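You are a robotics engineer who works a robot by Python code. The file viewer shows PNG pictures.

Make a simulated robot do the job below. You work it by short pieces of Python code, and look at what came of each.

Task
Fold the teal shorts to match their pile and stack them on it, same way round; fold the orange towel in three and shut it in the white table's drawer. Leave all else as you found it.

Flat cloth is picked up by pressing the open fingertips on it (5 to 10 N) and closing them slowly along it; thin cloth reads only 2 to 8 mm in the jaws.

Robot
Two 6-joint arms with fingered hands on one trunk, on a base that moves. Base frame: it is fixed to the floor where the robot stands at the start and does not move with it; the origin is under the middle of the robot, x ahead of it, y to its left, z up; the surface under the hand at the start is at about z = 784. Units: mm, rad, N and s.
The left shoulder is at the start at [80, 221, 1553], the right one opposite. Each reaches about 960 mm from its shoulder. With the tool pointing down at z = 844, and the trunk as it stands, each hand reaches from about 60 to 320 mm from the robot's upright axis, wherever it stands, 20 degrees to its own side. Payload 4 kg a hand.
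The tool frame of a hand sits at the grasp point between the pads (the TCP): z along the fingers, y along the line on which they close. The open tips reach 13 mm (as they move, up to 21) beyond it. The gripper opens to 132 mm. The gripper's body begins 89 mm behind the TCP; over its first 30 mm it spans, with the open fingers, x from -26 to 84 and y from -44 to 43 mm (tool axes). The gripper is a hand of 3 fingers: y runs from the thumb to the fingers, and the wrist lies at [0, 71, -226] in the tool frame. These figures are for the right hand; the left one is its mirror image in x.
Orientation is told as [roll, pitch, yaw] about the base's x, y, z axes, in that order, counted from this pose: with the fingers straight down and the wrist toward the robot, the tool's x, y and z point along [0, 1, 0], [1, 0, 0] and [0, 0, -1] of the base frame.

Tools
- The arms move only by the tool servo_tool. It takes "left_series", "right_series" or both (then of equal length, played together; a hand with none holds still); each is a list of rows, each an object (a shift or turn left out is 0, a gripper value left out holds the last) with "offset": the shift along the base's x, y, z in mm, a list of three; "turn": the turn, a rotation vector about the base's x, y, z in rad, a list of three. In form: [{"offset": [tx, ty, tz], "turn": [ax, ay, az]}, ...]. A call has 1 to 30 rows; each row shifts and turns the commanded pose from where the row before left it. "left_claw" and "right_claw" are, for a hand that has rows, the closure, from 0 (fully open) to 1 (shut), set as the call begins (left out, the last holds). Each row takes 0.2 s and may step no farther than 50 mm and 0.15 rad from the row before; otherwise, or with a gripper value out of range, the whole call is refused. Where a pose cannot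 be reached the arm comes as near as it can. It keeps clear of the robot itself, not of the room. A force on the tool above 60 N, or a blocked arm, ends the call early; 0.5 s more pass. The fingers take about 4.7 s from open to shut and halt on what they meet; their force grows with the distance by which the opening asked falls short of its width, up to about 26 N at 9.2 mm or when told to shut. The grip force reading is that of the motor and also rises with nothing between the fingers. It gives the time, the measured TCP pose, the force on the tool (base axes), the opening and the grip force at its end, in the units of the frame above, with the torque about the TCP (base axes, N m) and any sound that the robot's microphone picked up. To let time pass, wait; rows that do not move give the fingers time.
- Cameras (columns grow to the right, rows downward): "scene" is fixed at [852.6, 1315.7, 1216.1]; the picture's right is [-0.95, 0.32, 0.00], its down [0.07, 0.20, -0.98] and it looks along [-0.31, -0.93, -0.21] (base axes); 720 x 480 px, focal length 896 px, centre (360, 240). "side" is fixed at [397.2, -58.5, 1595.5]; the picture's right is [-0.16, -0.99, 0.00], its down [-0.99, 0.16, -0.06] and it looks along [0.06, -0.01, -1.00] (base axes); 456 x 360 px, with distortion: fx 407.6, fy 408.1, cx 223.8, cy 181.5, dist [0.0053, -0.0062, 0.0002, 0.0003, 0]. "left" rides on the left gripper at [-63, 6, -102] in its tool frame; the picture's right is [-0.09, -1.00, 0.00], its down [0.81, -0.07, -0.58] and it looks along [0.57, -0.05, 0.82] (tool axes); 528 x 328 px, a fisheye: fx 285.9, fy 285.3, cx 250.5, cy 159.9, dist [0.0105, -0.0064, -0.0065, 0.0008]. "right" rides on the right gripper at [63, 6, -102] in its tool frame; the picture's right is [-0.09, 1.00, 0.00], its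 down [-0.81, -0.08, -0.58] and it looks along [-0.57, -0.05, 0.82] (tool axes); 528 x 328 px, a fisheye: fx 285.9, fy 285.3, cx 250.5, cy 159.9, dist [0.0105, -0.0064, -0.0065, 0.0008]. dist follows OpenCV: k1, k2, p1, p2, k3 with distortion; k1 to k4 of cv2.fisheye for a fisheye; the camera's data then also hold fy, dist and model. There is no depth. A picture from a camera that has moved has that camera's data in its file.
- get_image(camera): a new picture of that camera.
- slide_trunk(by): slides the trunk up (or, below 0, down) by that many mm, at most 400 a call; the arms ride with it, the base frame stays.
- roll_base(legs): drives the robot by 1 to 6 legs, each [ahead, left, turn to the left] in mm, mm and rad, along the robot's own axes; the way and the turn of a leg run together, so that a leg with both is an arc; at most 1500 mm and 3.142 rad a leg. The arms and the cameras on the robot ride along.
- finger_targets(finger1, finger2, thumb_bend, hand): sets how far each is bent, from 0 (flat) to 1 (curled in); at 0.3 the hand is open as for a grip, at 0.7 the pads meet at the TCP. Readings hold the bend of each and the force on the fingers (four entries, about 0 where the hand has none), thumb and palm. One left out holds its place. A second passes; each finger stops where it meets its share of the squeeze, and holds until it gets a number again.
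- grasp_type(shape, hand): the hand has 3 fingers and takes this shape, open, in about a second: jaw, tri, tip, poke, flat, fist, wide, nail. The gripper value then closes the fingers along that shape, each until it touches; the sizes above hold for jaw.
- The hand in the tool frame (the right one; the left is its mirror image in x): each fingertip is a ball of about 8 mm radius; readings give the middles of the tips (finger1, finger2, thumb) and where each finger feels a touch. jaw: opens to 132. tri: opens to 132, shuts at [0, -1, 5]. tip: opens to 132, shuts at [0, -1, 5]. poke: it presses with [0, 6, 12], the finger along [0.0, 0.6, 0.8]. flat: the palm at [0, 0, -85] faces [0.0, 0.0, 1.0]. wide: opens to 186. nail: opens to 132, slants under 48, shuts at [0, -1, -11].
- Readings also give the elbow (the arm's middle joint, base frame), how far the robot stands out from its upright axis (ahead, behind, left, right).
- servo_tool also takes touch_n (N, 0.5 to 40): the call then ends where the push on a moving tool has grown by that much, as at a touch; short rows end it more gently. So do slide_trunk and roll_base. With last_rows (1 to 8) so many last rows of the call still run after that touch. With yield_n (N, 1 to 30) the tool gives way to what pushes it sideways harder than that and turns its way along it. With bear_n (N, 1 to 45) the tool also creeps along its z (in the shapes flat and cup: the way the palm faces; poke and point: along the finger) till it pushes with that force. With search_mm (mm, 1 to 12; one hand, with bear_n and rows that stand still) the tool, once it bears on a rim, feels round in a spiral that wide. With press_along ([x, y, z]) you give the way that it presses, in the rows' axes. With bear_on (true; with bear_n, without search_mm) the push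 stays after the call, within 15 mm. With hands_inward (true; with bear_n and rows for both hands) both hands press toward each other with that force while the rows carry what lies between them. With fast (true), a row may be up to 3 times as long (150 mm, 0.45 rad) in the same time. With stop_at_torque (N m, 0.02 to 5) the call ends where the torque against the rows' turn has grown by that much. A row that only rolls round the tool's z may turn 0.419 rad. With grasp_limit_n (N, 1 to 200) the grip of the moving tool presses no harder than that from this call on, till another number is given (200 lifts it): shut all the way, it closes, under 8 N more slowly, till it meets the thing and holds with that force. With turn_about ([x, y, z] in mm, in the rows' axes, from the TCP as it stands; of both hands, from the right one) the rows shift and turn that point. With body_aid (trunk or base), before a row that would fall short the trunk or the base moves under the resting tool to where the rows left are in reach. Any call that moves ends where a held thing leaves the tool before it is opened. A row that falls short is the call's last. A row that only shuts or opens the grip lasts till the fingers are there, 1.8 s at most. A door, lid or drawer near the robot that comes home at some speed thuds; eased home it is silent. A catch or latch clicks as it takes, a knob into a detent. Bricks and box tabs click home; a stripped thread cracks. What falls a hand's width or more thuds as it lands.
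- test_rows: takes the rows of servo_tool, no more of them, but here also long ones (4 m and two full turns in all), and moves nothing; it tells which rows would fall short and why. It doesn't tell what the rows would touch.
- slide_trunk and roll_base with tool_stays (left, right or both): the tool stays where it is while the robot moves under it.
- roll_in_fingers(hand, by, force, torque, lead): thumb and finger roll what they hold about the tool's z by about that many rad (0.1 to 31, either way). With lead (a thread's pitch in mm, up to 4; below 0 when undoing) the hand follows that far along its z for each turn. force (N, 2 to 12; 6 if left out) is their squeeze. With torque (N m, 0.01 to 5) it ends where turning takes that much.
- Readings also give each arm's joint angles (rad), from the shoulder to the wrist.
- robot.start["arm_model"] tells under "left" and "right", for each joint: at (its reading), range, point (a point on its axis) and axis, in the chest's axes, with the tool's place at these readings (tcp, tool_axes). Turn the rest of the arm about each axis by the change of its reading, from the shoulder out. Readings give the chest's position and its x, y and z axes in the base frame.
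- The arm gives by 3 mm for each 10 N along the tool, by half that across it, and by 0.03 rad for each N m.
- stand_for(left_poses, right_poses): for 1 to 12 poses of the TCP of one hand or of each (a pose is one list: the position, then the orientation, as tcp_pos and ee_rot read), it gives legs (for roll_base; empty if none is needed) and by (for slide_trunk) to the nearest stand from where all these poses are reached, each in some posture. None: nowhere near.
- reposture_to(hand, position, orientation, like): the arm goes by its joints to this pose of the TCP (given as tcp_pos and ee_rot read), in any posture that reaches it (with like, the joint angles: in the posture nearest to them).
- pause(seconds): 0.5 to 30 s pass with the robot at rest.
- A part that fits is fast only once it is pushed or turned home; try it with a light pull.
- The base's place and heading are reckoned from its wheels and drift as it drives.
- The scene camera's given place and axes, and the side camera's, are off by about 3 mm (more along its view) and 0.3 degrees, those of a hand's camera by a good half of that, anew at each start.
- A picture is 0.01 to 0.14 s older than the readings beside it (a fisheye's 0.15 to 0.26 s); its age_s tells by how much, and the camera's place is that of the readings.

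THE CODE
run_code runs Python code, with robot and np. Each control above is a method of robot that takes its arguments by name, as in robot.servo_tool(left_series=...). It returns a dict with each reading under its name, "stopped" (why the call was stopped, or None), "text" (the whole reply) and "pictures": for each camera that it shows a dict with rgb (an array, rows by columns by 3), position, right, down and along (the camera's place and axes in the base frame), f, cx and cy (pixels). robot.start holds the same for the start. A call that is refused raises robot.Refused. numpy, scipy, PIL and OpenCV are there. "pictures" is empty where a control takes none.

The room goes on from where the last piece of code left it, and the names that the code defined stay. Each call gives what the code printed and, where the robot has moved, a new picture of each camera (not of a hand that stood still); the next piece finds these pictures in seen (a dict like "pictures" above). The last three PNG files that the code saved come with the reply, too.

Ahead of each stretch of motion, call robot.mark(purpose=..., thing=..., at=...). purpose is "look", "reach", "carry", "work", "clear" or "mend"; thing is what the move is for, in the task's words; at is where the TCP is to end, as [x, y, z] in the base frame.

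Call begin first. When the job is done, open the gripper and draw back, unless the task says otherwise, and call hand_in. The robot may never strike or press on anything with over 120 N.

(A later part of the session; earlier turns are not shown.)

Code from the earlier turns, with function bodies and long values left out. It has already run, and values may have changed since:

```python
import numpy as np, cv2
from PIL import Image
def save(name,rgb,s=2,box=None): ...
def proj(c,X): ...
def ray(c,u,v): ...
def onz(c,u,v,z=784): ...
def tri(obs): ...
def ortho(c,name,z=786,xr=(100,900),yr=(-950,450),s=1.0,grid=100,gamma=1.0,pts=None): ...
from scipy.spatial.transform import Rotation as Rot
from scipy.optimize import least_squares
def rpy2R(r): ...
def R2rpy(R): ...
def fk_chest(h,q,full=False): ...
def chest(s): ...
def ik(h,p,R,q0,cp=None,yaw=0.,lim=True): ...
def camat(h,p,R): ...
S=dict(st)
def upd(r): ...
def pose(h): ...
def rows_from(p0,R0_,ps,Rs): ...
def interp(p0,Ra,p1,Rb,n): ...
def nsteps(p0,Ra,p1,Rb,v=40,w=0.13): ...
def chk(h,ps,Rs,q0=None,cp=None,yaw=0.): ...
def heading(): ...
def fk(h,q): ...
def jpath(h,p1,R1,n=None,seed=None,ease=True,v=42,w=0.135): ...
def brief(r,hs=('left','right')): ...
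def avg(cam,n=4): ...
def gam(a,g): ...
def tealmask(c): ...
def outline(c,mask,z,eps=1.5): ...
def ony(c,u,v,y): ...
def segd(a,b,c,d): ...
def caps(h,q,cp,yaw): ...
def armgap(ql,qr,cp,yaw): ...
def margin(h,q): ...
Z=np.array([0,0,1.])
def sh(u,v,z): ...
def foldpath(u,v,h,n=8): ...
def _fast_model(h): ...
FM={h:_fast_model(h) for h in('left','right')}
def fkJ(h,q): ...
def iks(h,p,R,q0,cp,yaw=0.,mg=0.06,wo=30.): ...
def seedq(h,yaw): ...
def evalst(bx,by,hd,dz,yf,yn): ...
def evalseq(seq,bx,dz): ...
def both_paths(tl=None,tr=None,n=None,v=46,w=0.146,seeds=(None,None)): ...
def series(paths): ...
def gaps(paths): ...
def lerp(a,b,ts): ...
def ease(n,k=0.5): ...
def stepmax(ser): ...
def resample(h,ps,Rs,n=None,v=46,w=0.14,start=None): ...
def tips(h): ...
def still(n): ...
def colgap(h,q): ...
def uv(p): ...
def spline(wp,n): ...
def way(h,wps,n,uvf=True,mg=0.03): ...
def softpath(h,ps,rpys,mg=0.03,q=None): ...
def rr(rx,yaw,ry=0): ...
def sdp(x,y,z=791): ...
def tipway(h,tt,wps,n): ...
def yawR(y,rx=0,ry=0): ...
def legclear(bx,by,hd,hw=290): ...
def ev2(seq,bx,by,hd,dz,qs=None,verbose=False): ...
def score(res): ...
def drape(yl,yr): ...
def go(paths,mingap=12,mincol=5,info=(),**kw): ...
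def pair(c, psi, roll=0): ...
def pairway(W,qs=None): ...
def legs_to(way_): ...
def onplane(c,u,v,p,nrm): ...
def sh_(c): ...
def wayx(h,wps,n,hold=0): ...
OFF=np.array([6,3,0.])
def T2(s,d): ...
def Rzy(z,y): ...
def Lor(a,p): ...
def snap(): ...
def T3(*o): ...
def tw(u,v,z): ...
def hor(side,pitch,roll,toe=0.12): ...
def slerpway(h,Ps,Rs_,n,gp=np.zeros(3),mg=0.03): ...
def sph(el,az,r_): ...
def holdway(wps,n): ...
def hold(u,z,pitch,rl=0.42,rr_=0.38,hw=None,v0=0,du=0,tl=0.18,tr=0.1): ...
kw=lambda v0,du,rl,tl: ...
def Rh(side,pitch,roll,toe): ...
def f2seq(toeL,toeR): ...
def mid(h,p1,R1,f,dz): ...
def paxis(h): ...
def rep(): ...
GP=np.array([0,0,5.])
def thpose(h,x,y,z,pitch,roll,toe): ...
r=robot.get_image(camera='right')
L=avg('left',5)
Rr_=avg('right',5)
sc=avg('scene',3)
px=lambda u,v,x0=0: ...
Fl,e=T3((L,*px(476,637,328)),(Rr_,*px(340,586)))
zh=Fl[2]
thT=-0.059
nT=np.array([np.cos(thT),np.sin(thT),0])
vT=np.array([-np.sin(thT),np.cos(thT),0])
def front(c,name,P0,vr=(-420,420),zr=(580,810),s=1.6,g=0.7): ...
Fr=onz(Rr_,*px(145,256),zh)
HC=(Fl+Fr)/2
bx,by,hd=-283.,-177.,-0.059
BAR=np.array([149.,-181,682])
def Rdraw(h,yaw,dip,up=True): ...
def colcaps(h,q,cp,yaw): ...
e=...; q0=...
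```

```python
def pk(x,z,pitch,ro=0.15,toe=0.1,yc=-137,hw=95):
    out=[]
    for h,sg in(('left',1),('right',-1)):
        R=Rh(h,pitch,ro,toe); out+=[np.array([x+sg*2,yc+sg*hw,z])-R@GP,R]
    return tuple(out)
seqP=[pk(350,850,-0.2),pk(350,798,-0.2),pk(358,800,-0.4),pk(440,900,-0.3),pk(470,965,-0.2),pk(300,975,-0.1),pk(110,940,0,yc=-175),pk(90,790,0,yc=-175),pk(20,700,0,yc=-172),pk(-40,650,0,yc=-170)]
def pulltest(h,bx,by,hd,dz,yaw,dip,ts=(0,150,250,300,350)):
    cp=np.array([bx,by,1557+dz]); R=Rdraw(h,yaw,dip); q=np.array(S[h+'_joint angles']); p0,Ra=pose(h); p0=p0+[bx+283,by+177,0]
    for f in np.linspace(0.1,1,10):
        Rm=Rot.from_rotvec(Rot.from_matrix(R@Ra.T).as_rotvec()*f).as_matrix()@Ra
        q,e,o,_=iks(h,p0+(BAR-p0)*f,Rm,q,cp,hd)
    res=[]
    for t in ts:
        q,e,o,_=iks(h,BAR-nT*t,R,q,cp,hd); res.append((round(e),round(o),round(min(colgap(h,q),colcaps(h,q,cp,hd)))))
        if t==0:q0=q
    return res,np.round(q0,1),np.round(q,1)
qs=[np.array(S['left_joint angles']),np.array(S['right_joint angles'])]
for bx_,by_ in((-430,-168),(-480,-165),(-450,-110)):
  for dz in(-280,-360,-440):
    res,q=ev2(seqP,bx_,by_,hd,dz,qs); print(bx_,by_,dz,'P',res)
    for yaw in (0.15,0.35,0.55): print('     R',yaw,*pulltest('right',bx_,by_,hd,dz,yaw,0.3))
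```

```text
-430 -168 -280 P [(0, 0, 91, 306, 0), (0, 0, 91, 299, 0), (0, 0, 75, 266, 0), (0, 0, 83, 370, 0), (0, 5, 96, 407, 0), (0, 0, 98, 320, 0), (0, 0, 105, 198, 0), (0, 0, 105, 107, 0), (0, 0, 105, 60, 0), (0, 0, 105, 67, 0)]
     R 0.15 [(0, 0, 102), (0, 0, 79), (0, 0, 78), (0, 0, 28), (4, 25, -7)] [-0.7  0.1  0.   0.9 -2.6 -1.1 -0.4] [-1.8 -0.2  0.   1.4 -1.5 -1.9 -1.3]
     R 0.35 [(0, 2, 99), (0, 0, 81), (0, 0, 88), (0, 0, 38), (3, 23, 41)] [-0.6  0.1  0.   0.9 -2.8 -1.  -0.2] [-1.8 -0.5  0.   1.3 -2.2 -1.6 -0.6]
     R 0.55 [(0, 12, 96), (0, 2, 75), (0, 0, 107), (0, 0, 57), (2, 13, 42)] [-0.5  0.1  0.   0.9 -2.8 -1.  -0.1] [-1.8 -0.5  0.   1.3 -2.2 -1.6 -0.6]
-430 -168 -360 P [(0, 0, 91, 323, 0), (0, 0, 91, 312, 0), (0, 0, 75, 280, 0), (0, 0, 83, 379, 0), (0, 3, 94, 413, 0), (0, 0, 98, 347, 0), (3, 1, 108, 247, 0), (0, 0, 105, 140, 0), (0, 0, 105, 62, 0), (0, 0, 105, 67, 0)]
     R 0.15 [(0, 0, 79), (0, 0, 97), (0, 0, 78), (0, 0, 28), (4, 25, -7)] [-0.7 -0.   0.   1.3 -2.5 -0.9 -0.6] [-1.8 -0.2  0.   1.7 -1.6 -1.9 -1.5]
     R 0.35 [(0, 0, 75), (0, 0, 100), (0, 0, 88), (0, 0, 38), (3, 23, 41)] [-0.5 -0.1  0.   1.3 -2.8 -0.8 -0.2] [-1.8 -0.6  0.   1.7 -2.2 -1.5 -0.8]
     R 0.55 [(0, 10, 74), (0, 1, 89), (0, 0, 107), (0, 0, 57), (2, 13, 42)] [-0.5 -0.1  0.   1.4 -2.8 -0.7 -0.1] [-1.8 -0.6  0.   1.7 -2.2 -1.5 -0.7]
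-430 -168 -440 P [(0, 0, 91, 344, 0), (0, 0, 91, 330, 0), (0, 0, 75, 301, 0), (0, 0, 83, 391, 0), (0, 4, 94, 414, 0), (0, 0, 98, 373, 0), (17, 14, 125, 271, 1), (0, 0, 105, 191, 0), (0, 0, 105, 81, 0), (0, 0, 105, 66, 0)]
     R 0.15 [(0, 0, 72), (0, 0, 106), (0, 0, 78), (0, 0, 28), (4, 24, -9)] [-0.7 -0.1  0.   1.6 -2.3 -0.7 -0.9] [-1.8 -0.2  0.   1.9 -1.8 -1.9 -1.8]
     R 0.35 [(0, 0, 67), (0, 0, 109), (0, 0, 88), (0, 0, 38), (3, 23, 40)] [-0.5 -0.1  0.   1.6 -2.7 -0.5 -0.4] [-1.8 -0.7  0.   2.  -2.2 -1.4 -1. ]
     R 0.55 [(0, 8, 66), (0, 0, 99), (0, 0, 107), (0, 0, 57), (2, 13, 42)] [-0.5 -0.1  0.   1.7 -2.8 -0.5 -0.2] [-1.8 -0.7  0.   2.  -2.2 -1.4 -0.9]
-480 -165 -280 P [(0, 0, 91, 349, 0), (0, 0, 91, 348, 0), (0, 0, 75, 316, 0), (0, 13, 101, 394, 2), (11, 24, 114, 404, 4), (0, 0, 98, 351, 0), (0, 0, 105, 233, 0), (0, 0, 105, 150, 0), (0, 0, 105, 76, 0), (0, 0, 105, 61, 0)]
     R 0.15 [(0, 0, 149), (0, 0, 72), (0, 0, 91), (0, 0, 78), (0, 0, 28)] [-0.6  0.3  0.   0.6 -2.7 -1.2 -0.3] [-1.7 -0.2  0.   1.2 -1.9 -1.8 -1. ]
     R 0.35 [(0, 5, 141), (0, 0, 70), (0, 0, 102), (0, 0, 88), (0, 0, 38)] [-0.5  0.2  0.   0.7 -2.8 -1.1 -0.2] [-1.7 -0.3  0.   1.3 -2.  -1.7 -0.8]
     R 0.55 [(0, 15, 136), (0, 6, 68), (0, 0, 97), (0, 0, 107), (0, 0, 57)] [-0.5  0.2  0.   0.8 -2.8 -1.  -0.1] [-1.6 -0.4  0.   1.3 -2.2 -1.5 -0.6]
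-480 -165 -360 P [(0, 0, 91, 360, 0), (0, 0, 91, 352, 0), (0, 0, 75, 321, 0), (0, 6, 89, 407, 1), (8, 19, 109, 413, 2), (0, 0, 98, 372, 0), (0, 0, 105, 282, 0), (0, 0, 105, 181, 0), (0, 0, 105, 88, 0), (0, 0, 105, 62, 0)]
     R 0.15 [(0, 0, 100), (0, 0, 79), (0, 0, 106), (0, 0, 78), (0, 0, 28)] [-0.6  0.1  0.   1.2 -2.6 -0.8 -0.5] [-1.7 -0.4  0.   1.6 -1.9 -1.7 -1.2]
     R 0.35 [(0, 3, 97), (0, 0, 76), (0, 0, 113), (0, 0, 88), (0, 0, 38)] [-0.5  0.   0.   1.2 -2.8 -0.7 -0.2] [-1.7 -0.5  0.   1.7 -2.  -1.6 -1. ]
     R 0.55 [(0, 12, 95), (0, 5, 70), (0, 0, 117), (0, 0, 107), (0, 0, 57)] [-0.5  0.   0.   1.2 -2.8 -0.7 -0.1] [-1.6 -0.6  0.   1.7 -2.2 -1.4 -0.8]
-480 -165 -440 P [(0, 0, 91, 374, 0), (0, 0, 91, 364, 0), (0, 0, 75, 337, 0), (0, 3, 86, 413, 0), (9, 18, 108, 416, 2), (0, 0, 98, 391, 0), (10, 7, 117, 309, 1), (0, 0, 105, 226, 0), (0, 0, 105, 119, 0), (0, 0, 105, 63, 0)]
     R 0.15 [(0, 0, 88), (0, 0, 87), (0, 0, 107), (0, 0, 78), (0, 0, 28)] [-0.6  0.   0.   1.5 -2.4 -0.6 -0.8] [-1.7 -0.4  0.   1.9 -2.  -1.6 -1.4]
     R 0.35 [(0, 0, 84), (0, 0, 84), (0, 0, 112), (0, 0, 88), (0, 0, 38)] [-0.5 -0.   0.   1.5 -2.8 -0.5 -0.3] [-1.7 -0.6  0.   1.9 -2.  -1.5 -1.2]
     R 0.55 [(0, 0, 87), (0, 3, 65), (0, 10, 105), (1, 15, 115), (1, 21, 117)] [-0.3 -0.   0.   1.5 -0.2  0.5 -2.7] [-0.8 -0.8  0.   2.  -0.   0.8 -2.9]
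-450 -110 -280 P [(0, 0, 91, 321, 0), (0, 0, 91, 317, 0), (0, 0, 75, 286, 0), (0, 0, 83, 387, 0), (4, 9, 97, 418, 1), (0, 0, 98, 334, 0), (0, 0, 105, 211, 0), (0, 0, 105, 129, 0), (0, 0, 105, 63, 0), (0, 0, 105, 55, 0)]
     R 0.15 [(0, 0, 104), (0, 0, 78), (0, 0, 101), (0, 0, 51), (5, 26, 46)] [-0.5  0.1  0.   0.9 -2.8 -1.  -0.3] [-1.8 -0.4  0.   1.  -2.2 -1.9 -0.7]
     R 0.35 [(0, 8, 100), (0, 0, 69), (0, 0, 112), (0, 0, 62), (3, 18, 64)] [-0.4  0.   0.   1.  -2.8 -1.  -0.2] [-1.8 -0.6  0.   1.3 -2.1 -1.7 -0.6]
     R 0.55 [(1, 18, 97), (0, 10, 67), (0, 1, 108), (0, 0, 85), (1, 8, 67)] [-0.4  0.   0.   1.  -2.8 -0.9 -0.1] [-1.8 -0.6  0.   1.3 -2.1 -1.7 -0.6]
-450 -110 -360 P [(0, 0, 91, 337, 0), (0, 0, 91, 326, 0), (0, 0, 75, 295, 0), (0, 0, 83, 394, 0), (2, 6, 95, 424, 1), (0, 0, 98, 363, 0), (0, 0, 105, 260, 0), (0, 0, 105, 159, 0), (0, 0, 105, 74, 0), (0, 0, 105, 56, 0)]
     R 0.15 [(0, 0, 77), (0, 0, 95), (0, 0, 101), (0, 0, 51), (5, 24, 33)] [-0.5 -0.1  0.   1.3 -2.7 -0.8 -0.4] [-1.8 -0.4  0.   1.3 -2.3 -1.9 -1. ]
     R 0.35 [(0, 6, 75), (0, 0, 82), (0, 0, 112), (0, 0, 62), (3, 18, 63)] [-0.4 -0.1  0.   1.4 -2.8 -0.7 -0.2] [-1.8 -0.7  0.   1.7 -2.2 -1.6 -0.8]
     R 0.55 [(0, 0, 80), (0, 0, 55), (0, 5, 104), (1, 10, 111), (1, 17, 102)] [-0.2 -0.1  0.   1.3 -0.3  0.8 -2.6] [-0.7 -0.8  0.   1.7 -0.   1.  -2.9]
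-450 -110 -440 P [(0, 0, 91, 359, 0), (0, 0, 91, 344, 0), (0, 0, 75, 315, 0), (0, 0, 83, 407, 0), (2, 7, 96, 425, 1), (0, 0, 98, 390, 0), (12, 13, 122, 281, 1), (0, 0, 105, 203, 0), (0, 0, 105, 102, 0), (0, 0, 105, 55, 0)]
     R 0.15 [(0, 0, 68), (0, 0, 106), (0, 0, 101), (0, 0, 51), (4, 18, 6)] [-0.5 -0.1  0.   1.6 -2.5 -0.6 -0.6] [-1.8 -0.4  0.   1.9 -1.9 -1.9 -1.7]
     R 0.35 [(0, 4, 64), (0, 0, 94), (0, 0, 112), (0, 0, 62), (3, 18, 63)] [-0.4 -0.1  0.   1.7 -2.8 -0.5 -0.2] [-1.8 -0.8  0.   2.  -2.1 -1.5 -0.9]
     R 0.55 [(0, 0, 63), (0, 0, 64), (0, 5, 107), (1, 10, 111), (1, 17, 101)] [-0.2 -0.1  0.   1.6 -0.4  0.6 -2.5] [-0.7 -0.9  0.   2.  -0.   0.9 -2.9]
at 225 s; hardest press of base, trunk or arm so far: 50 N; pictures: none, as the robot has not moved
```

```python
cur=(*pose('left'),*pose('right')); q=qs
for bx_,dz in((-340,-97),(-400,-97),(-460,-97),(-460,-180),(-460,-240),(-460,-280),(-460,-320),(-460,-360)):
    res,q=ev2([cur],bx_,-177-(bx_+283)*0.059,hd,dz,q); print(bx_,dz,res,np.round(q[0],2),np.round(q[1],2))
print(FM['left'][7])
for dz in(-260,-300):
    print(dz,ev2(seqP,-460,-166,hd,dz,qs)[0])
    for yaw in (0.15,0.25): print('     R',yaw,*pulltest('right',-460,-166,hd,dz,yaw,0.3,ts=(0,150,250,300,330)))
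```

```text
-340 -97 [(0, 0, 90, 62, 0)] [-0.23 -0.65  0.    2.17 -0.08 -0.84 -2.66] [-0.86 -0.42  0.    2.04 -0.44 -1.09 -2.05]
-400 -97 [(0, 0, 90, 49, 0)] [-0.16 -0.48  0.    2.08 -0.02 -0.92 -2.76] [-0.69 -0.3   0.    1.96 -0.33 -1.05 -2.24]
-460 -97 [(0, 0, 90, 45, 0)] [-0.12 -0.32  0.    1.97  0.01 -0.97 -2.8 ] [-0.57 -0.17  0.    1.84 -0.25 -1.04 -2.38]
-460 -180 [(0, 0, 90, 45, 0)] [-0.12 -0.3   0.    2.2   0.01 -1.22 -2.8 ] [-0.57 -0.14  0.    2.06 -0.23 -1.27 -2.45]
-460 -240 [(0, 0, 90, 45, 0)] [-0.12 -0.24  0.    2.34  0.01 -1.41 -2.8 ] [-0.57 -0.09  0.    2.19 -0.22 -1.46 -2.49]
-460 -280 [(0, 0, 90, 51, 0)] [-0.12 -0.18  0.    2.42  0.01 -1.55 -2.8 ] [-0.57 -0.03  0.    2.27 -0.22 -1.58 -2.51]
-460 -320 [(0, 0, 90, 70, 0)] [-0.12 -0.1   0.    2.48  0.01 -1.7  -2.8 ] [-0.57  0.04  0.    2.33 -0.22 -1.71 -2.54]
-460 -360 [(3, 0, 90, 112, 0)] [-0.12  0.04  0.    2.51  0.02 -1.92 -2.8 ] [-0.57  0.13  0.    2.38 -0.22 -1.84 -2.57]
[[-1.87  1.87]
 [-1.15  2.16]
 [ 0.    0.  ]
 [ 0.03  2.57]
 [-2.86  2.86]
 [-2.01  2.01]
 [-3.    3.  ]]
-260 [(0, 0, 91, 329, 0), (0, 0, 91, 328, 0), (0, 0, 75, 296, 0), (0, 7, 92, 392, 1), (6, 17, 109, 403, 2), (0, 0, 98, 333, 0), (0, 0, 105, 208, 0), (0, 0, 105, 127, 0), (0, 0, 105, 64, 0), (0, 0, 105, 63, 0)]
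     R 0.15 [(0, 0, 154), (0, 0, 72), (0, 0, 88), (0, 0, 58), (0, 0, 28)] [-0.6  0.3  0.   0.5 -2.7 -1.3 -0.3] [-1.7 -0.2  0.   1.1 -1.9 -1.8 -0.9]
     R 0.25 [(0, 0, 149), (0, 0, 72), (0, 0, 96), (0, 0, 62), (0, 0, 32)] [-0.6  0.3  0.   0.6 -2.8 -1.2 -0.2] [-1.7 -0.3  0.   1.2 -1.9 -1.8 -0.8]
-300 [(0, 0, 91, 334, 0), (0, 0, 91, 328, 0), (0, 0, 75, 296, 0), (0, 3, 86, 398, 0), (4, 14, 106, 408, 2), (0, 0, 98, 344, 0), (0, 0, 105, 232, 0), (0, 0, 105, 139, 0), (0, 0, 105, 66, 0), (0, 0, 105, 64, 0)]
     R 0.15 [(0, 0, 111), (0, 0, 76), (0, 0, 101), (0, 0, 58), (0, 0, 28)] [-0.6  0.1  0.   0.9 -2.6 -1.  -0.4] [-1.7 -0.3  0.   1.3 -1.9 -1.8 -1. ]
     R 0.25 [(0, 0, 109), (0, 0, 77), (0, 0, 103), (0, 0, 62), (0, 0, 32)] [-0.6  0.1  0.   0.9 -2.8 -1.  -0.3] [-1.7 -0.3  0.   1.4 -1.9 -1.7 -1. ]
at 225 s; hardest press of base, trunk or arm so far: 50 N; pictures: none, as the robot has not moved
```

```python
R_old=Rr_; L_old=L
RD=Rdraw('right',0.2,0.22); pre=BAR-RD[:,2]*48
robot.mark(purpose='reach',thing="handle of the white table's drawer",at=[float(a) for a in pre])
r=upd(robot.roll_base(legs=[[-175,0,0]],tool_stays='both')); brief(r)
r=upd(robot.slide_trunk(by=-200,tool_stays='both')); brief(r)
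p0,Ra=pose('right'); rv=Rot.from_matrix(RD@Ra.T).as_rotvec()
Rf=lambda f:Rot.from_rotvec(rv*f).as_matrix()@Ra
Ps=[p0+(pre-p0)*[0.22,0.3,0.4],p0+(pre-p0)*[0.58,0.7,0.8],pre]; Rs_=[Rf(0.36),Rf(0.72),RD]
pr,ir,q=slerpway('right',Ps,Rs_,14); print(ir,np.round(q,2))
print(gaps({'right':pr}),stepmax(series({'right':pr})))
r=go({'right':pr},info=ir,right_claw=0.7)
```

```text
t 229.6 stopped: None
left [-38.7, -45.7, 855.7] [0.222, -0.044, -3.07] F [0.4, -1.1, 0.0] open 99.9 grip 0.2 q [-0.124, -0.321, 0.0, 1.965, 0.01, -0.958, -2.805]
right [-42.7, -195.7, 855.8] [-0.223, -0.044, 3.03] F [-0.1, 0.5, -1.4] open 99.3 grip 0.0 q [-0.569, -0.171, 0.0, 1.838, -0.257, -1.026, -2.375]
chest [-452.7, -168.5, 1459.8] base [-456.9, -167.0, -0.061]
hardest press of base, trunk or arm so far: 50 N
t 233.3 stopped: None
left [-39.1, -45.7, 856.3] [0.222, -0.042, -3.07] F [1.2, -1.0, 0.0] open 99.9 grip 0.1 q [-0.126, -0.161, 0.0, 2.445, 0.009, -1.599, -2.798]
right [-42.7, -196.0, 856.3] [-0.223, -0.042, 3.032] F [-0.7, 0.5, -0.5] open 99.3 grip 0.0 q [-0.569, -0.012, 0.0, 2.293, -0.218, -1.623, -2.522]
chest [-452.8, -168.4, 1260.6] base [-456.9, -167.0, -0.061]
hardest press of base, trunk or arm so far: 50 N
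[(0, 0, 84), (0, 0, 86), (0, 0, 87), (0, 0, 88), (0, 0, 89), (0, 0, 90), (0, 0, 90), (0, 0, 90), (0, 0, 90), (0, 0, 89), (0, 0, 89), (0, 0, 88), (0, 0, 88), (0, 0, 88)] [-0.65  0.01  0.    1.01 -2.67 -1.13 -0.4 ]
89 91 93 96 94 91 90 92 97 103 110 118 128 137 {'right_series': (19, np.float64(0.112))}
t 236.6 stopped: None
left [-39.0, -45.7, 856.0] [0.222, -0.042, -3.07] F [1.0, -1.1, 0.6] open 99.9 grip 0.0 q [-0.124, -0.161, 0.0, 2.443, 0.009, -1.597, -2.798]
right [101.5, -188.0, 691.9] [-0.202, 1.347, 3.079] F [-1.7, -1.3, -1.2] open 39.6 grip 0.1 q [-0.66, 0.003, 0.0, 1.011, -2.665, -1.136, -0.405]
chest [-453.0, -168.5, 1260.6] base [-456.9, -167.0, -0.061]
right joints allow a turn about the tool's z of: [5.411, -0.175] | hardest press of base, trunk or arm so far: 50 N
at 237 s; hardest press of base, trunk or arm so far: 50 N; pictures: scene, right, left, side
```

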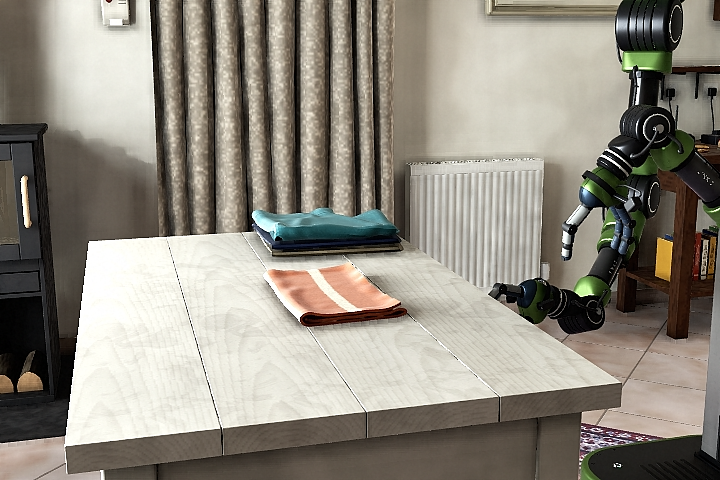

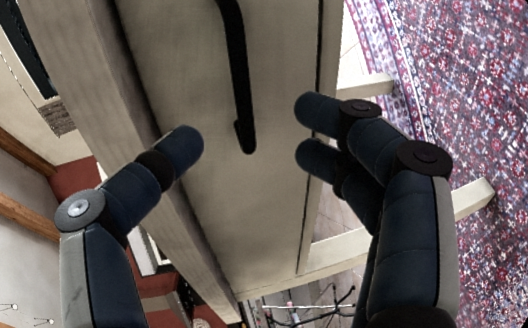

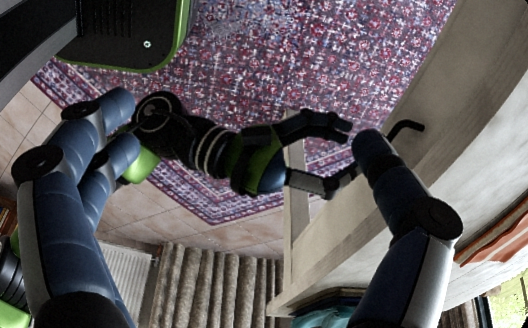

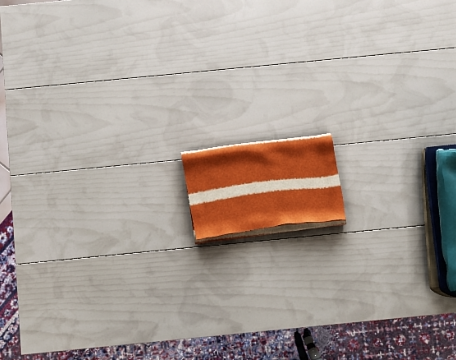

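```python
L=avg('left',4); Rr_=avg('right',4); sc=avg('scene',3)
save('l.png',gam(L['rgb'],0.7),5,box=(328,0,528,200)); save('r.png',gam(Rr_['rgb'],0.6),2.5)
save('sc.png',sc['rgb'],7,box=(505,180,655,275))
print(L['position']-L_old['position'])
print('left',((proj(sc,tips('left')-[13,1,0])-[505,180]+0.5)*7).round())
```

```text
[ 5.4 -2.  -0.8]
left [[827. 489.]
 [772. 453.]
 [434. 523.]]
at 237 s; hardest press of base, trunk or arm so far: 50 N; pictures: l.png, r.png, sc.png
```

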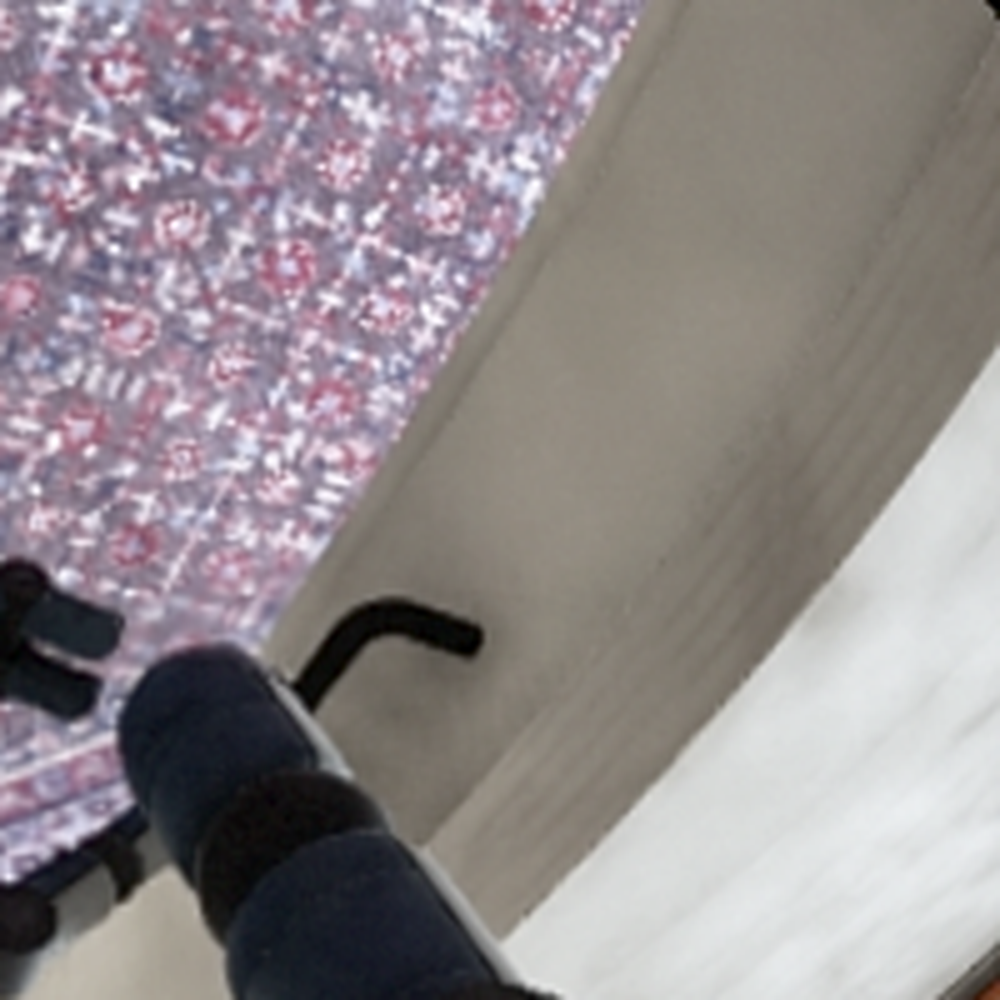

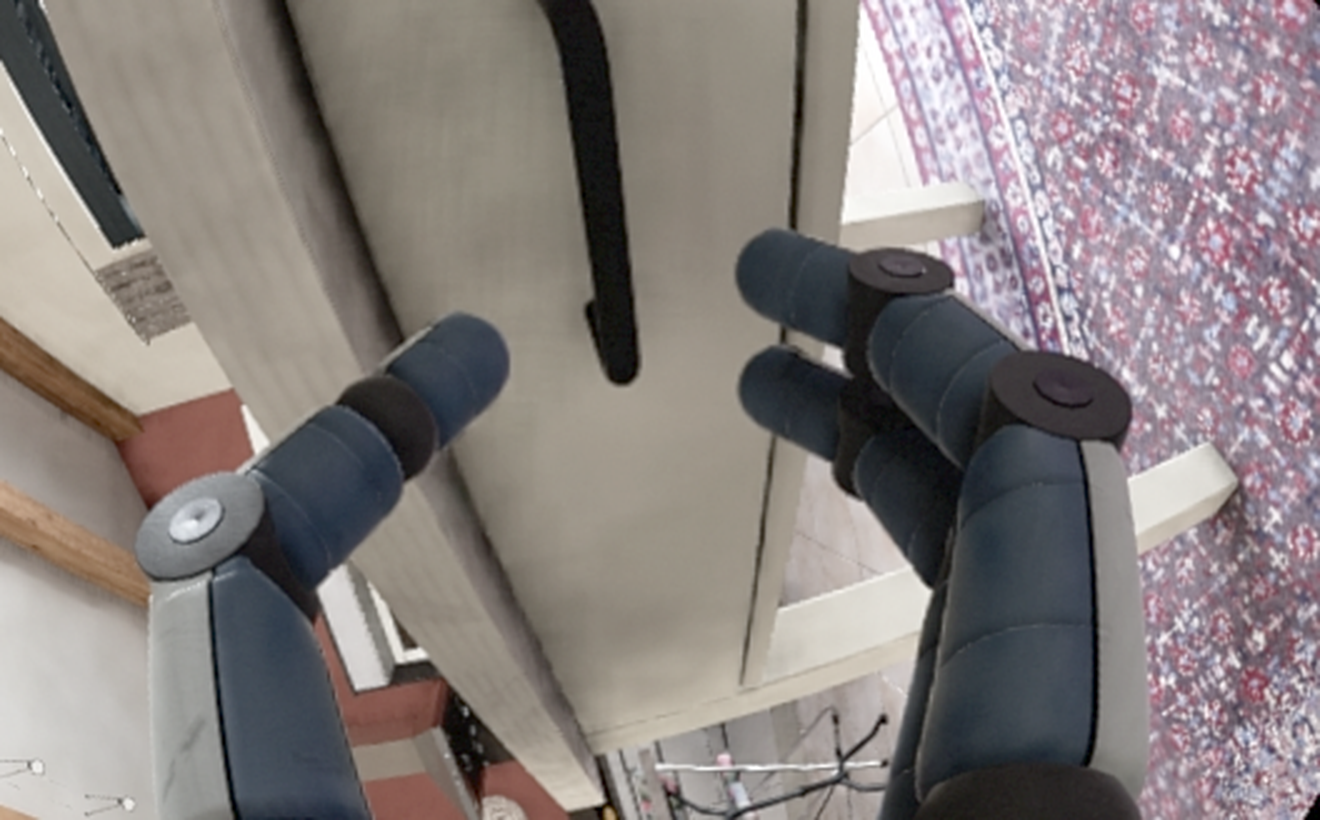

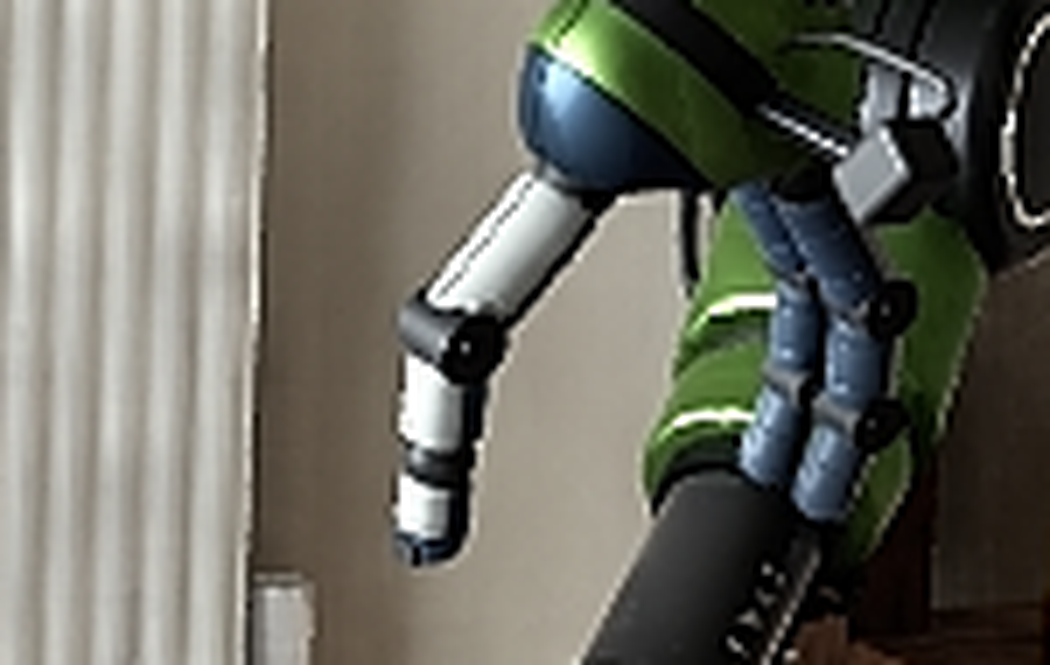

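```python
pr_=lambda u,v:(u/2.5-0.5,v/2.5-0.5)
def dist_line(c,u,v,P,d):
    o=np.array(c['position']); w=ray(c,u,v); w=w[1] if isinstance(w,tuple) else w
    n=np.cross(w,d); return (P-o)@n/np.linalg.norm(n)
Ro=dict(R_old); Ro['position']=R_old['position']+[5.4,-2,-0.8]
obs=[(Rr_,*pr_(587,80)),(Rr_,*pr_(602,200)),(Rr_,*pr_(615,300)),(L,*px(312,685,328)),(L,*px(330,660,328)),(Ro,*px(300,295)),(Ro,*px(352,395)),(Ro,*px(405,485))]
f=lambda x:[dist_line(c,u,v,np.array([x[0],-183,x[1]]),np.array([-np.sin(x[2]),np.cos(x[2]),0])) for c,u,v in obs]
o=least_squares(f,[155,682,-0.06]); print(o.x,np.round(o.fun,1))
print(T3((L,*px(476,639,328)),(Rr_,*pr_(596,310))))
P0=np.array([190.,-185,682])
for nm,u,v in(('gap top',400,320),('gap top2',520,610),('gap bot',795,120),('gap bot2',760,540),('left bot',741,684),('left top',580,733),('apron bot',845,150)):
    X=onplane(Rr_,*pr_(u,v),P0,nT); print(nm,X.round(),round((X-P0)@vT))
```

```text
[151.01 685.59   0.05] [ 0.7  0.1 -0.4  2.3  1.5  0.8 -1.6 -3.2]
(array([ 187.8, -135. ,  684.9]), [[0.6, 1.8], [2.8, 1.6]])
gap top [ 192. -147.  746.] 38
gap top2 [203.  40. 748.] 225
gap bot [ 190. -187.  621.] -2
gap bot2 [203.  33. 623.] 218
left bot [215. 238. 624.] 424
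left top [216. 251. 749.] 437
apron bot [ 191. -175.  603.] 10
at 237 s; hardest press of base, trunk or arm so far: 50 N; pictures: none, as the robot has not moved
```

```python
OFF=np.array([11.,1,0]); BAR=np.array([152.,-183,684.5])
tg=BAR+RD[:,2]*7; p0,Ra=pose('right')
robot.mark(purpose='reach',thing="handle of the white table's drawer",at=[float(a) for a in tg])
r=go({'right':(lerp(p0,tg,[0.25,0.55,0.8,0.95,1]),[RD]*5)})
r=upd(robot.servo_tool(right_series=still(8),right_claw=1)); brief(r,('right',)); print(S['right_finger forces'],tips('right').round(1))
```

```text
t 238.1 stopped: None
left [-38.8, -45.5, 855.9] [0.222, -0.044, -3.07] F [1.0, -0.9, 0.2] open 99.9 grip 0.0 q [-0.124, -0.161, 0.0, 2.445, 0.009, -1.597, -2.798]
right [159.2, -181.6, 682.7] [-0.189, 1.354, 3.094] F [-1.4, -1.8, -0.9] open 39.6 grip 0.0 q [-0.585, 0.206, 0.0, 0.705, -2.754, -1.208, -0.298]
chest [-452.5, -168.3, 1260.6] base [-456.9, -167.0, -0.061]
right joints allow a turn about the tool's z of: [5.411, 0.0] | hardest press of base, trunk or arm so far: 50 N
t 241.2 stopped: None
right [160.2, -181.4, 682.8] [-0.185, 1.353, 3.096] F [1.0, -1.1, -1.6] open 0.0 grip 25.6 q [-0.583, 0.208, 0.0, 0.705, -2.754, -1.208, -0.298]
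chest [-452.2, -168.2, 1260.6] base [-456.9, -167.0, -0.061]
right joints allow a turn about the tool's z of: [5.411, 0.0] | hardest press of base, trunk or arm so far: 50 N
[0.1, 0.0, 0.0, 0.1, 0.0, 0.1] [[ 165.4 -193.1  683.3]
 [ 160.9 -168.7  681.6]
 [ 160.7 -181.1  685.9]]
at 241 s; hardest press of base, trunk or arm so far: 50 N; pictures: scene, right, side
```

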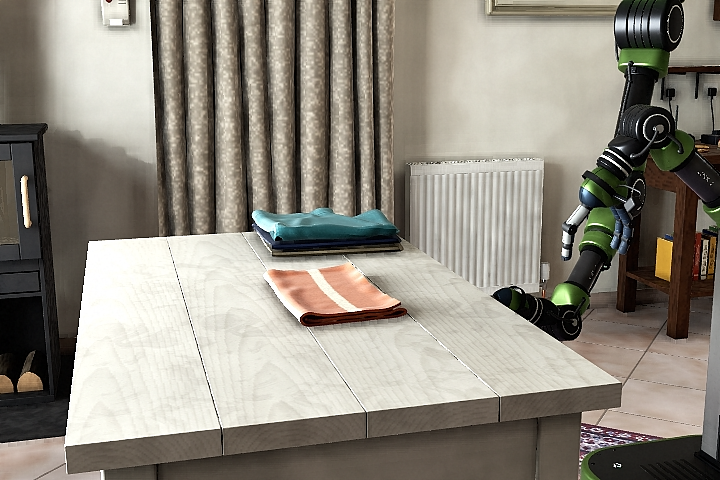

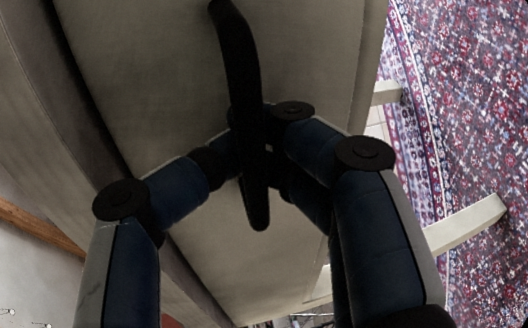

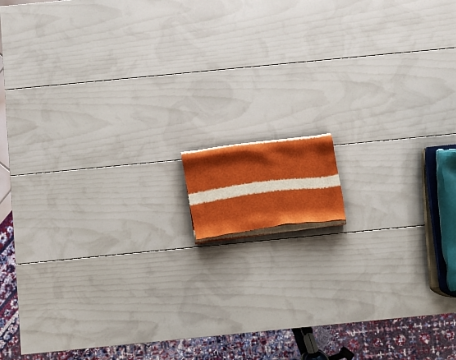

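```python
thT=-0.06; nT=np.array([np.cos(thT),np.sin(thT),0]); vT=np.array([-np.sin(thT),np.cos(thT),0])
p0,Ra=pose('right'); d=np.cumsum([3,5,8,12,16,18,18,18,18,18,18,16,13,9])
robot.mark(purpose='work',thing="white table's drawer, pull open",at=[float(a) for a in p0-nT*300])
r=go({'right':([p0-nT*k for k in d],[Ra]*len(d))},yield_n=8); print(S['right_finger forces'],S['right_moment'])
```

```text
t 244.5 stopped: None
left [-38.7, -45.7, 855.9] [0.222, -0.044, -3.07] F [0.9, -0.7, 0.2] open 99.9 grip 0.1 q [-0.124, -0.159, 0.0, 2.443, 0.009, -1.597, -2.798]
right [-29.7, -170.2, 682.6] [-0.185, 1.353, 3.094] F [1.4, -0.9, -1.4] open 0.0 grip 25.7 q [-1.059, -0.187, 0.0, 1.162, -2.367, -1.368, -0.668]
chest [-453.1, -168.5, 1260.6] base [-456.9, -167.0, -0.061]
right joints allow a turn about the tool's z of: [4.014, -0.698] | hardest press of base, trunk or arm so far: 50 N
[0.0, 0.0, 0.0, 0.0, 0.1, 0.0] [0.08, -0.24, 0.31]
at 245 s; hardest press of base, trunk or arm so far: 50 N; pictures: scene, right, side
```

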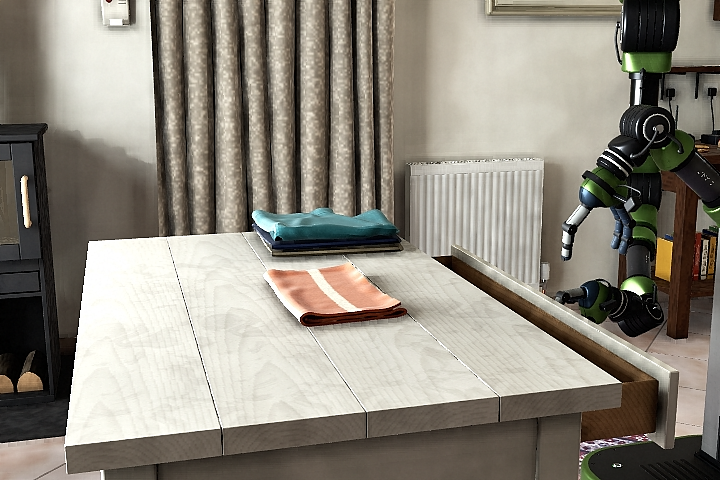

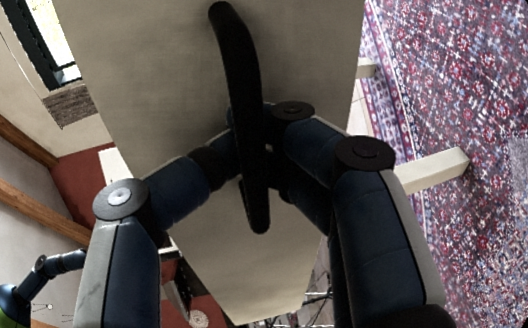

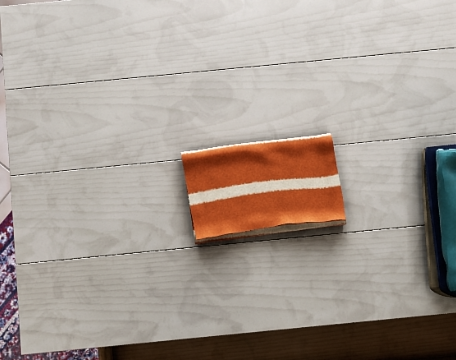

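```python
p0,Ra=pose('right'); d=np.cumsum([10]*13)
print(S['left_elbow'])
r=go({'right':([p0-nT*k for k in d],[Ra]*len(d))},touch_n=10); print(S['right_finger forces'],S['right_moment'])
L=avg('left',3); save('l.png',gam(L['rgb'],0.6),2.5)
```

```text
[-383.0, 51.0, 880.0]
t 250.3 stopped: None
left [-38.7, -45.8, 855.8] [0.222, -0.044, -3.07] F [1.3, -0.8, 0.0] open 99.9 grip 0.1 q [-0.124, -0.159, 0.0, 2.442, 0.009, -1.597, -2.798]
right [-159.7, -162.5, 682.9] [-0.183, 1.353, 3.098] F [1.4, -1.7, -0.9] open 0.0 grip 25.8 q [-1.662, -0.258, 0.0, 1.222, -2.019, -1.777, -0.946]
chest [-453.2, -168.6, 1260.6] base [-456.9, -167.0, -0.061]
right joints allow a turn about the tool's z of: [0.524, -1.745] | hardest press of base, trunk or arm so far: 50 N
[0.0, 0.0, 0.0, 0.1, 0.0, 0.1] [0.07, -0.15, 0.29]
at 250 s; hardest press of base, trunk or arm so far: 50 N; pictures: scene, right, side, l.png
```

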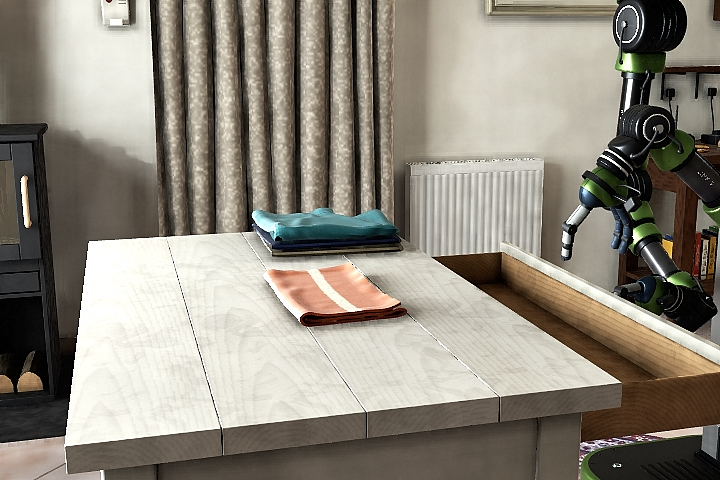

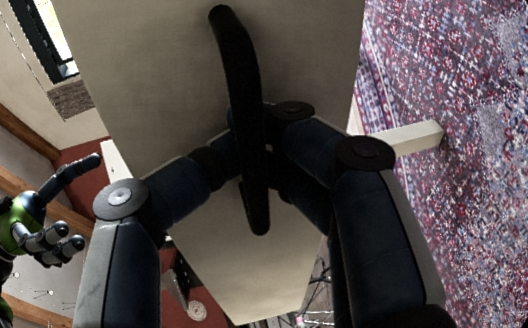

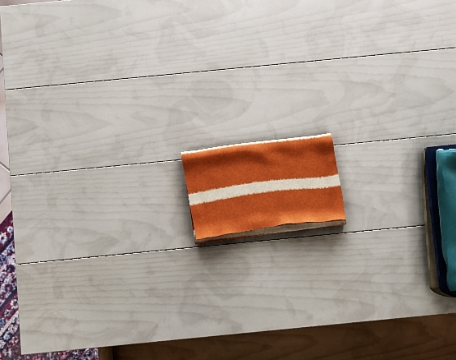

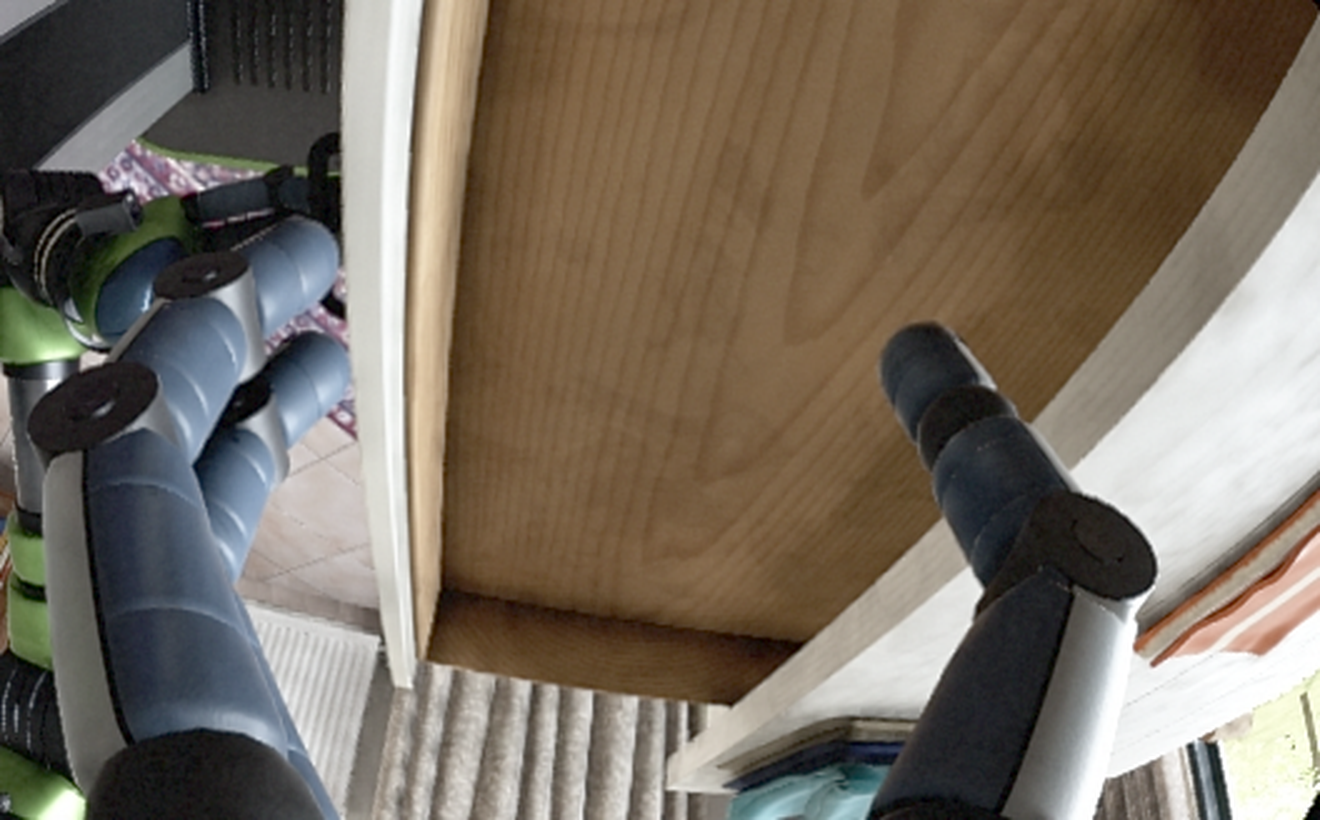

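```python
sc=avg('scene',4); save('sc.png',gam(sc['rgb'],0.6),7,box=(420,225,560,315))
cp=np.array(S['chest position']); bx,by,hd=S['robot x, y, heading']; qs=[np.array(S['left_joint angles']),np.array(S['right_joint angles'])]
for ro,toe_ in((0,0.1),(0,0.2),(0.06,0.12)):
    sq=[(*pose('left'),*pk(-100,830,-0.6,ro,toe_)[2:])]+[pk(x,z,p,ro,toe_,hw=97) for x,z,p in((100,860,-0.3),(350,830,-0.22),(350,798,-0.22),(362,800,-0.45),(400,880,-0.35),(420,950,-0.3),(300,975,-0.2),(125,940,-0.1),(120,790,-0.1),(60,700,-0.1),(-20,650,-0.1))]
    res,q=ev2(sq,bx,by,hd,cp[2]-1557,qs); print(ro,toe_,res,np.round(q[0],2),np.round(q[1],2))
```

```text
0 0.1 [(0, 0, 119, 58, 0), (0, 0, 27, 105, 0), (0, 0, 30, 323, 0), (0, 0, 30, 320, 0), (0, 0, 22, 287, 0), (0, 0, 25, 348, 0), (0, 0, 27, 382, 0), (0, 0, 31, 323, 0), (0, 0, 36, 217, 0), (0, 0, 36, 139, 0), (0, 0, 36, 72, 0), (0, 0, 36, 64, 0)] [-0.31 -0.3   0.    1.93 -0.4  -0.93 -2.57] [-0.61 -0.16  0.    1.81 -0.53 -1.05 -2.35]
0 0.2 [(0, 0, 101, 58, 0), (0, 0, 0, 108, 0), (0, 0, 7, 324, 0), (0, 0, 7, 321, 0), (0, 0, -11, 289, 0), (0, 0, -4, 349, 0), (0, 0, 0, 384, 0), (0, 0, 8, 323, 0), (0, 0, 17, 217, 0), (0, 0, 17, 140, 0), (0, 0, 17, 74, 0), (0, 0, 17, 67, 0)] [-0.34 -0.29  0.    1.92 -0.49 -0.99 -2.43] [-0.63 -0.14  0.    1.8  -0.6  -1.11 -2.24]
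0.06 0.12 [(0, 0, 125, 58, 0), (0, 0, 46, 105, 0), (0, 0, 51, 323, 0), (0, 0, 51, 320, 0), (0, 0, 36, 287, 0), (0, 0, 43, 348, 0), (0, 0, 46, 382, 0), (0, 0, 52, 324, 0), (0, 0, 59, 217, 0), (0, 0, 59, 139, 0), (0, 0, 59, 70, 0), (0, 0, 59, 60, 0)] [-0.26 -0.31  0.    1.94 -0.33 -0.91 -2.58] [-0.58 -0.17  0.    1.83 -0.49 -1.01 -2.34]
at 250 s; hardest press of base, trunk or arm so far: 50 N; pictures: sc.png
```

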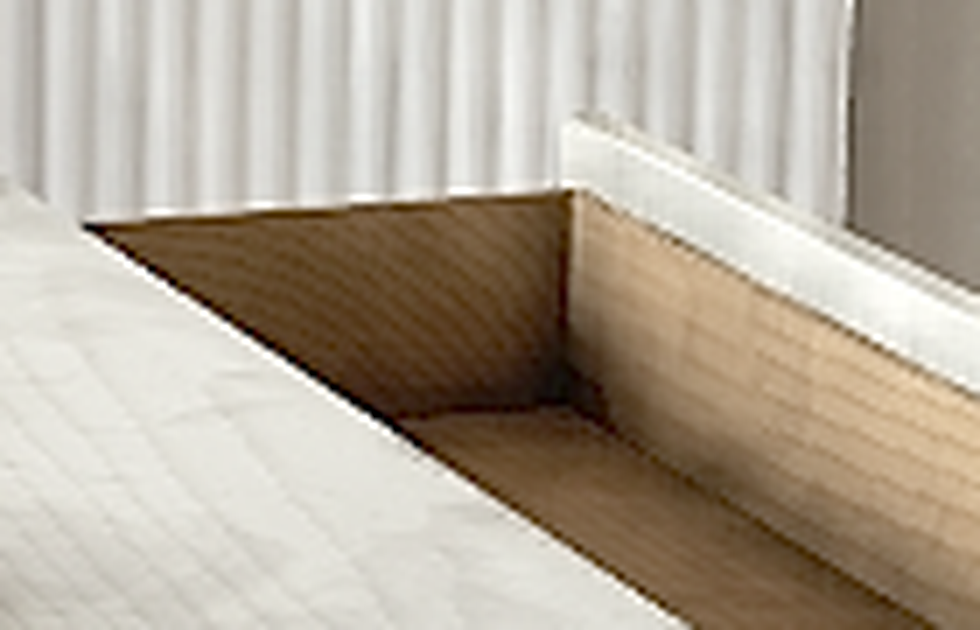

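```python
ps_=lambda u,v:(420+u/7-0.5,225+v/7-0.5)
Cf,e=T3((sc,*ps_(568,402)),(sh_(L),*pr_(441,590))); print('floor corner',Cf+OFF,e)
Ct,e=T3((sc,*ps_(572,195)),(sh_(L),*pr_(428,659))); print('wall top',Ct+OFF,e)
Cp,e=T3((sc,*ps_(564,124)),(sh_(L),*pr_(413,686))); print('panel top',Cp+OFF,e)
for u,v in((487,5),(460,250),(445,500)): print(onz(L,*pr_(u,v),Cf[2]).round(1))
p0,Ra=pose('right')
Rw=lambda yaw,dip:Rdraw('right',yaw,dip)
RP={h:Rh(h,-0.22,0.05,0.1) for h in('left','right')}
wp=[(p0-Ra[:,2]*14,Rw(0.28,0.25)),(p0-Ra[:,2]*29+[0,-2,-3],Rw(0.38,0.33)),(p0+[-32,-8,32],Rw(0.42,0.5)),(p0+[-22,-18,78],Rw(0.4,0.7)),(p0+[15,-32,125],Rw(0.32,0.9))]
(ps,Rs),ir,q=slerpway('right',[w[0] for w in wp],[w[1] for w in wp],10); print(ir,np.round(q,2))
q=np.array(S['right_joint angles'])
for p,R in zip(ps,Rs):
    q,e,o,_=iks('right',p,R,q,cp,hd,mg=0.0,wo=300); print(p.round(),np.round(q,2),round(colcaps('right',q,cp,hd)),'finger',(p+R@[12,28,5]).round(),(p+R@[-12,28,5]).round(),'thumb',(p+R@[0,-28,4]).round())
```

```text
floor corner [-145.7 -596.2  644.3] [[-0.1, -0.1], [-0.1, -0.1]]
wall top [-143.  -592.5  719.4] [[0.1, 0.2], [-0.0, 0.2]]
panel top [-157.3 -627.8  736.8] [[-0.0, 0.0], [-0.0, 0.0]]
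[-111.1  -57.3  644.3]
[-118.6 -191.4  644.3]
[-133.5 -433.1  644.3]
[(0, 0, 136), (0, 0, 150), (0, 0, 168), (0, 0, 186), (0, 0, 207), (0, 0, 227), (0, 0, 243), (0, 0, 250), (0, 0, 240), (0, 0, 210)] [-1.27 -0.64  0.    2.32 -1.31 -1.05 -1.54]
[-166. -163.  685.] [-1.68 -0.3   0.    1.28 -2.02 -1.75 -0.94] 39 finger [-166. -174.  656.] [-170. -150.  657.] thumb [-156. -163.  711.]
[-173. -164.  686.] [-1.71 -0.33  0.    1.32 -2.01 -1.74 -0.93] 35 finger [-173. -175.  657.] [-178. -151.  658.] thumb [-163. -164.  712.]
[-181. -167.  686.] [-1.75 -0.37  0.    1.37 -1.98 -1.72 -0.91] 30 finger [-181. -176.  657.] [-188. -153.  659.] thumb [-170. -166.  712.]
[-188. -169.  686.] [-1.78 -0.41  0.    1.43 -1.95 -1.69 -0.89] 27 finger [-189. -178.  657.] [-196. -155.  660.] thumb [-175. -168.  711.]
[-190. -169.  696.] [-1.79 -0.47  0.    1.56 -1.9  -1.62 -0.91] 27 finger [-194. -178.  667.] [-201. -156.  670.] thumb [-176. -169.  720.]
[-192. -170.  715.] [-1.78 -0.53  0.    1.72 -1.83 -1.55 -0.97] 30 finger [-197. -179.  686.] [-205. -157.  690.] thumb [-175. -170.  738.]
[-189. -174.  737.] [-1.73 -0.59  0.    1.89 -1.74 -1.45 -1.04] 37 finger [-197. -183.  708.] [-204. -160.  714.] thumb [-170. -174.  758.]
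[-182. -180.  761.] [-1.64 -0.64  0.    2.05 -1.64 -1.34 -1.14] 50 finger [-193. -189.  734.] [-199. -166.  740.] thumb [-161. -180.  780.]
[-168. -187.  784.] [-1.48 -0.66  0.    2.19 -1.51 -1.2  -1.3 ] 72 finger [-182. -196.  758.] [-187. -173.  764.] thumb [-145. -187.  801.]
[-145. -194.  808.] [-1.27 -0.64  0.    2.32 -1.31 -1.05 -1.54] 104 finger [-162. -203.  784.] [-165. -180.  790.] thumb [-120. -195.  822.]
at 250 s; hardest press of base, trunk or arm so far: 50 N; pictures: none, as the robot has not moved
```

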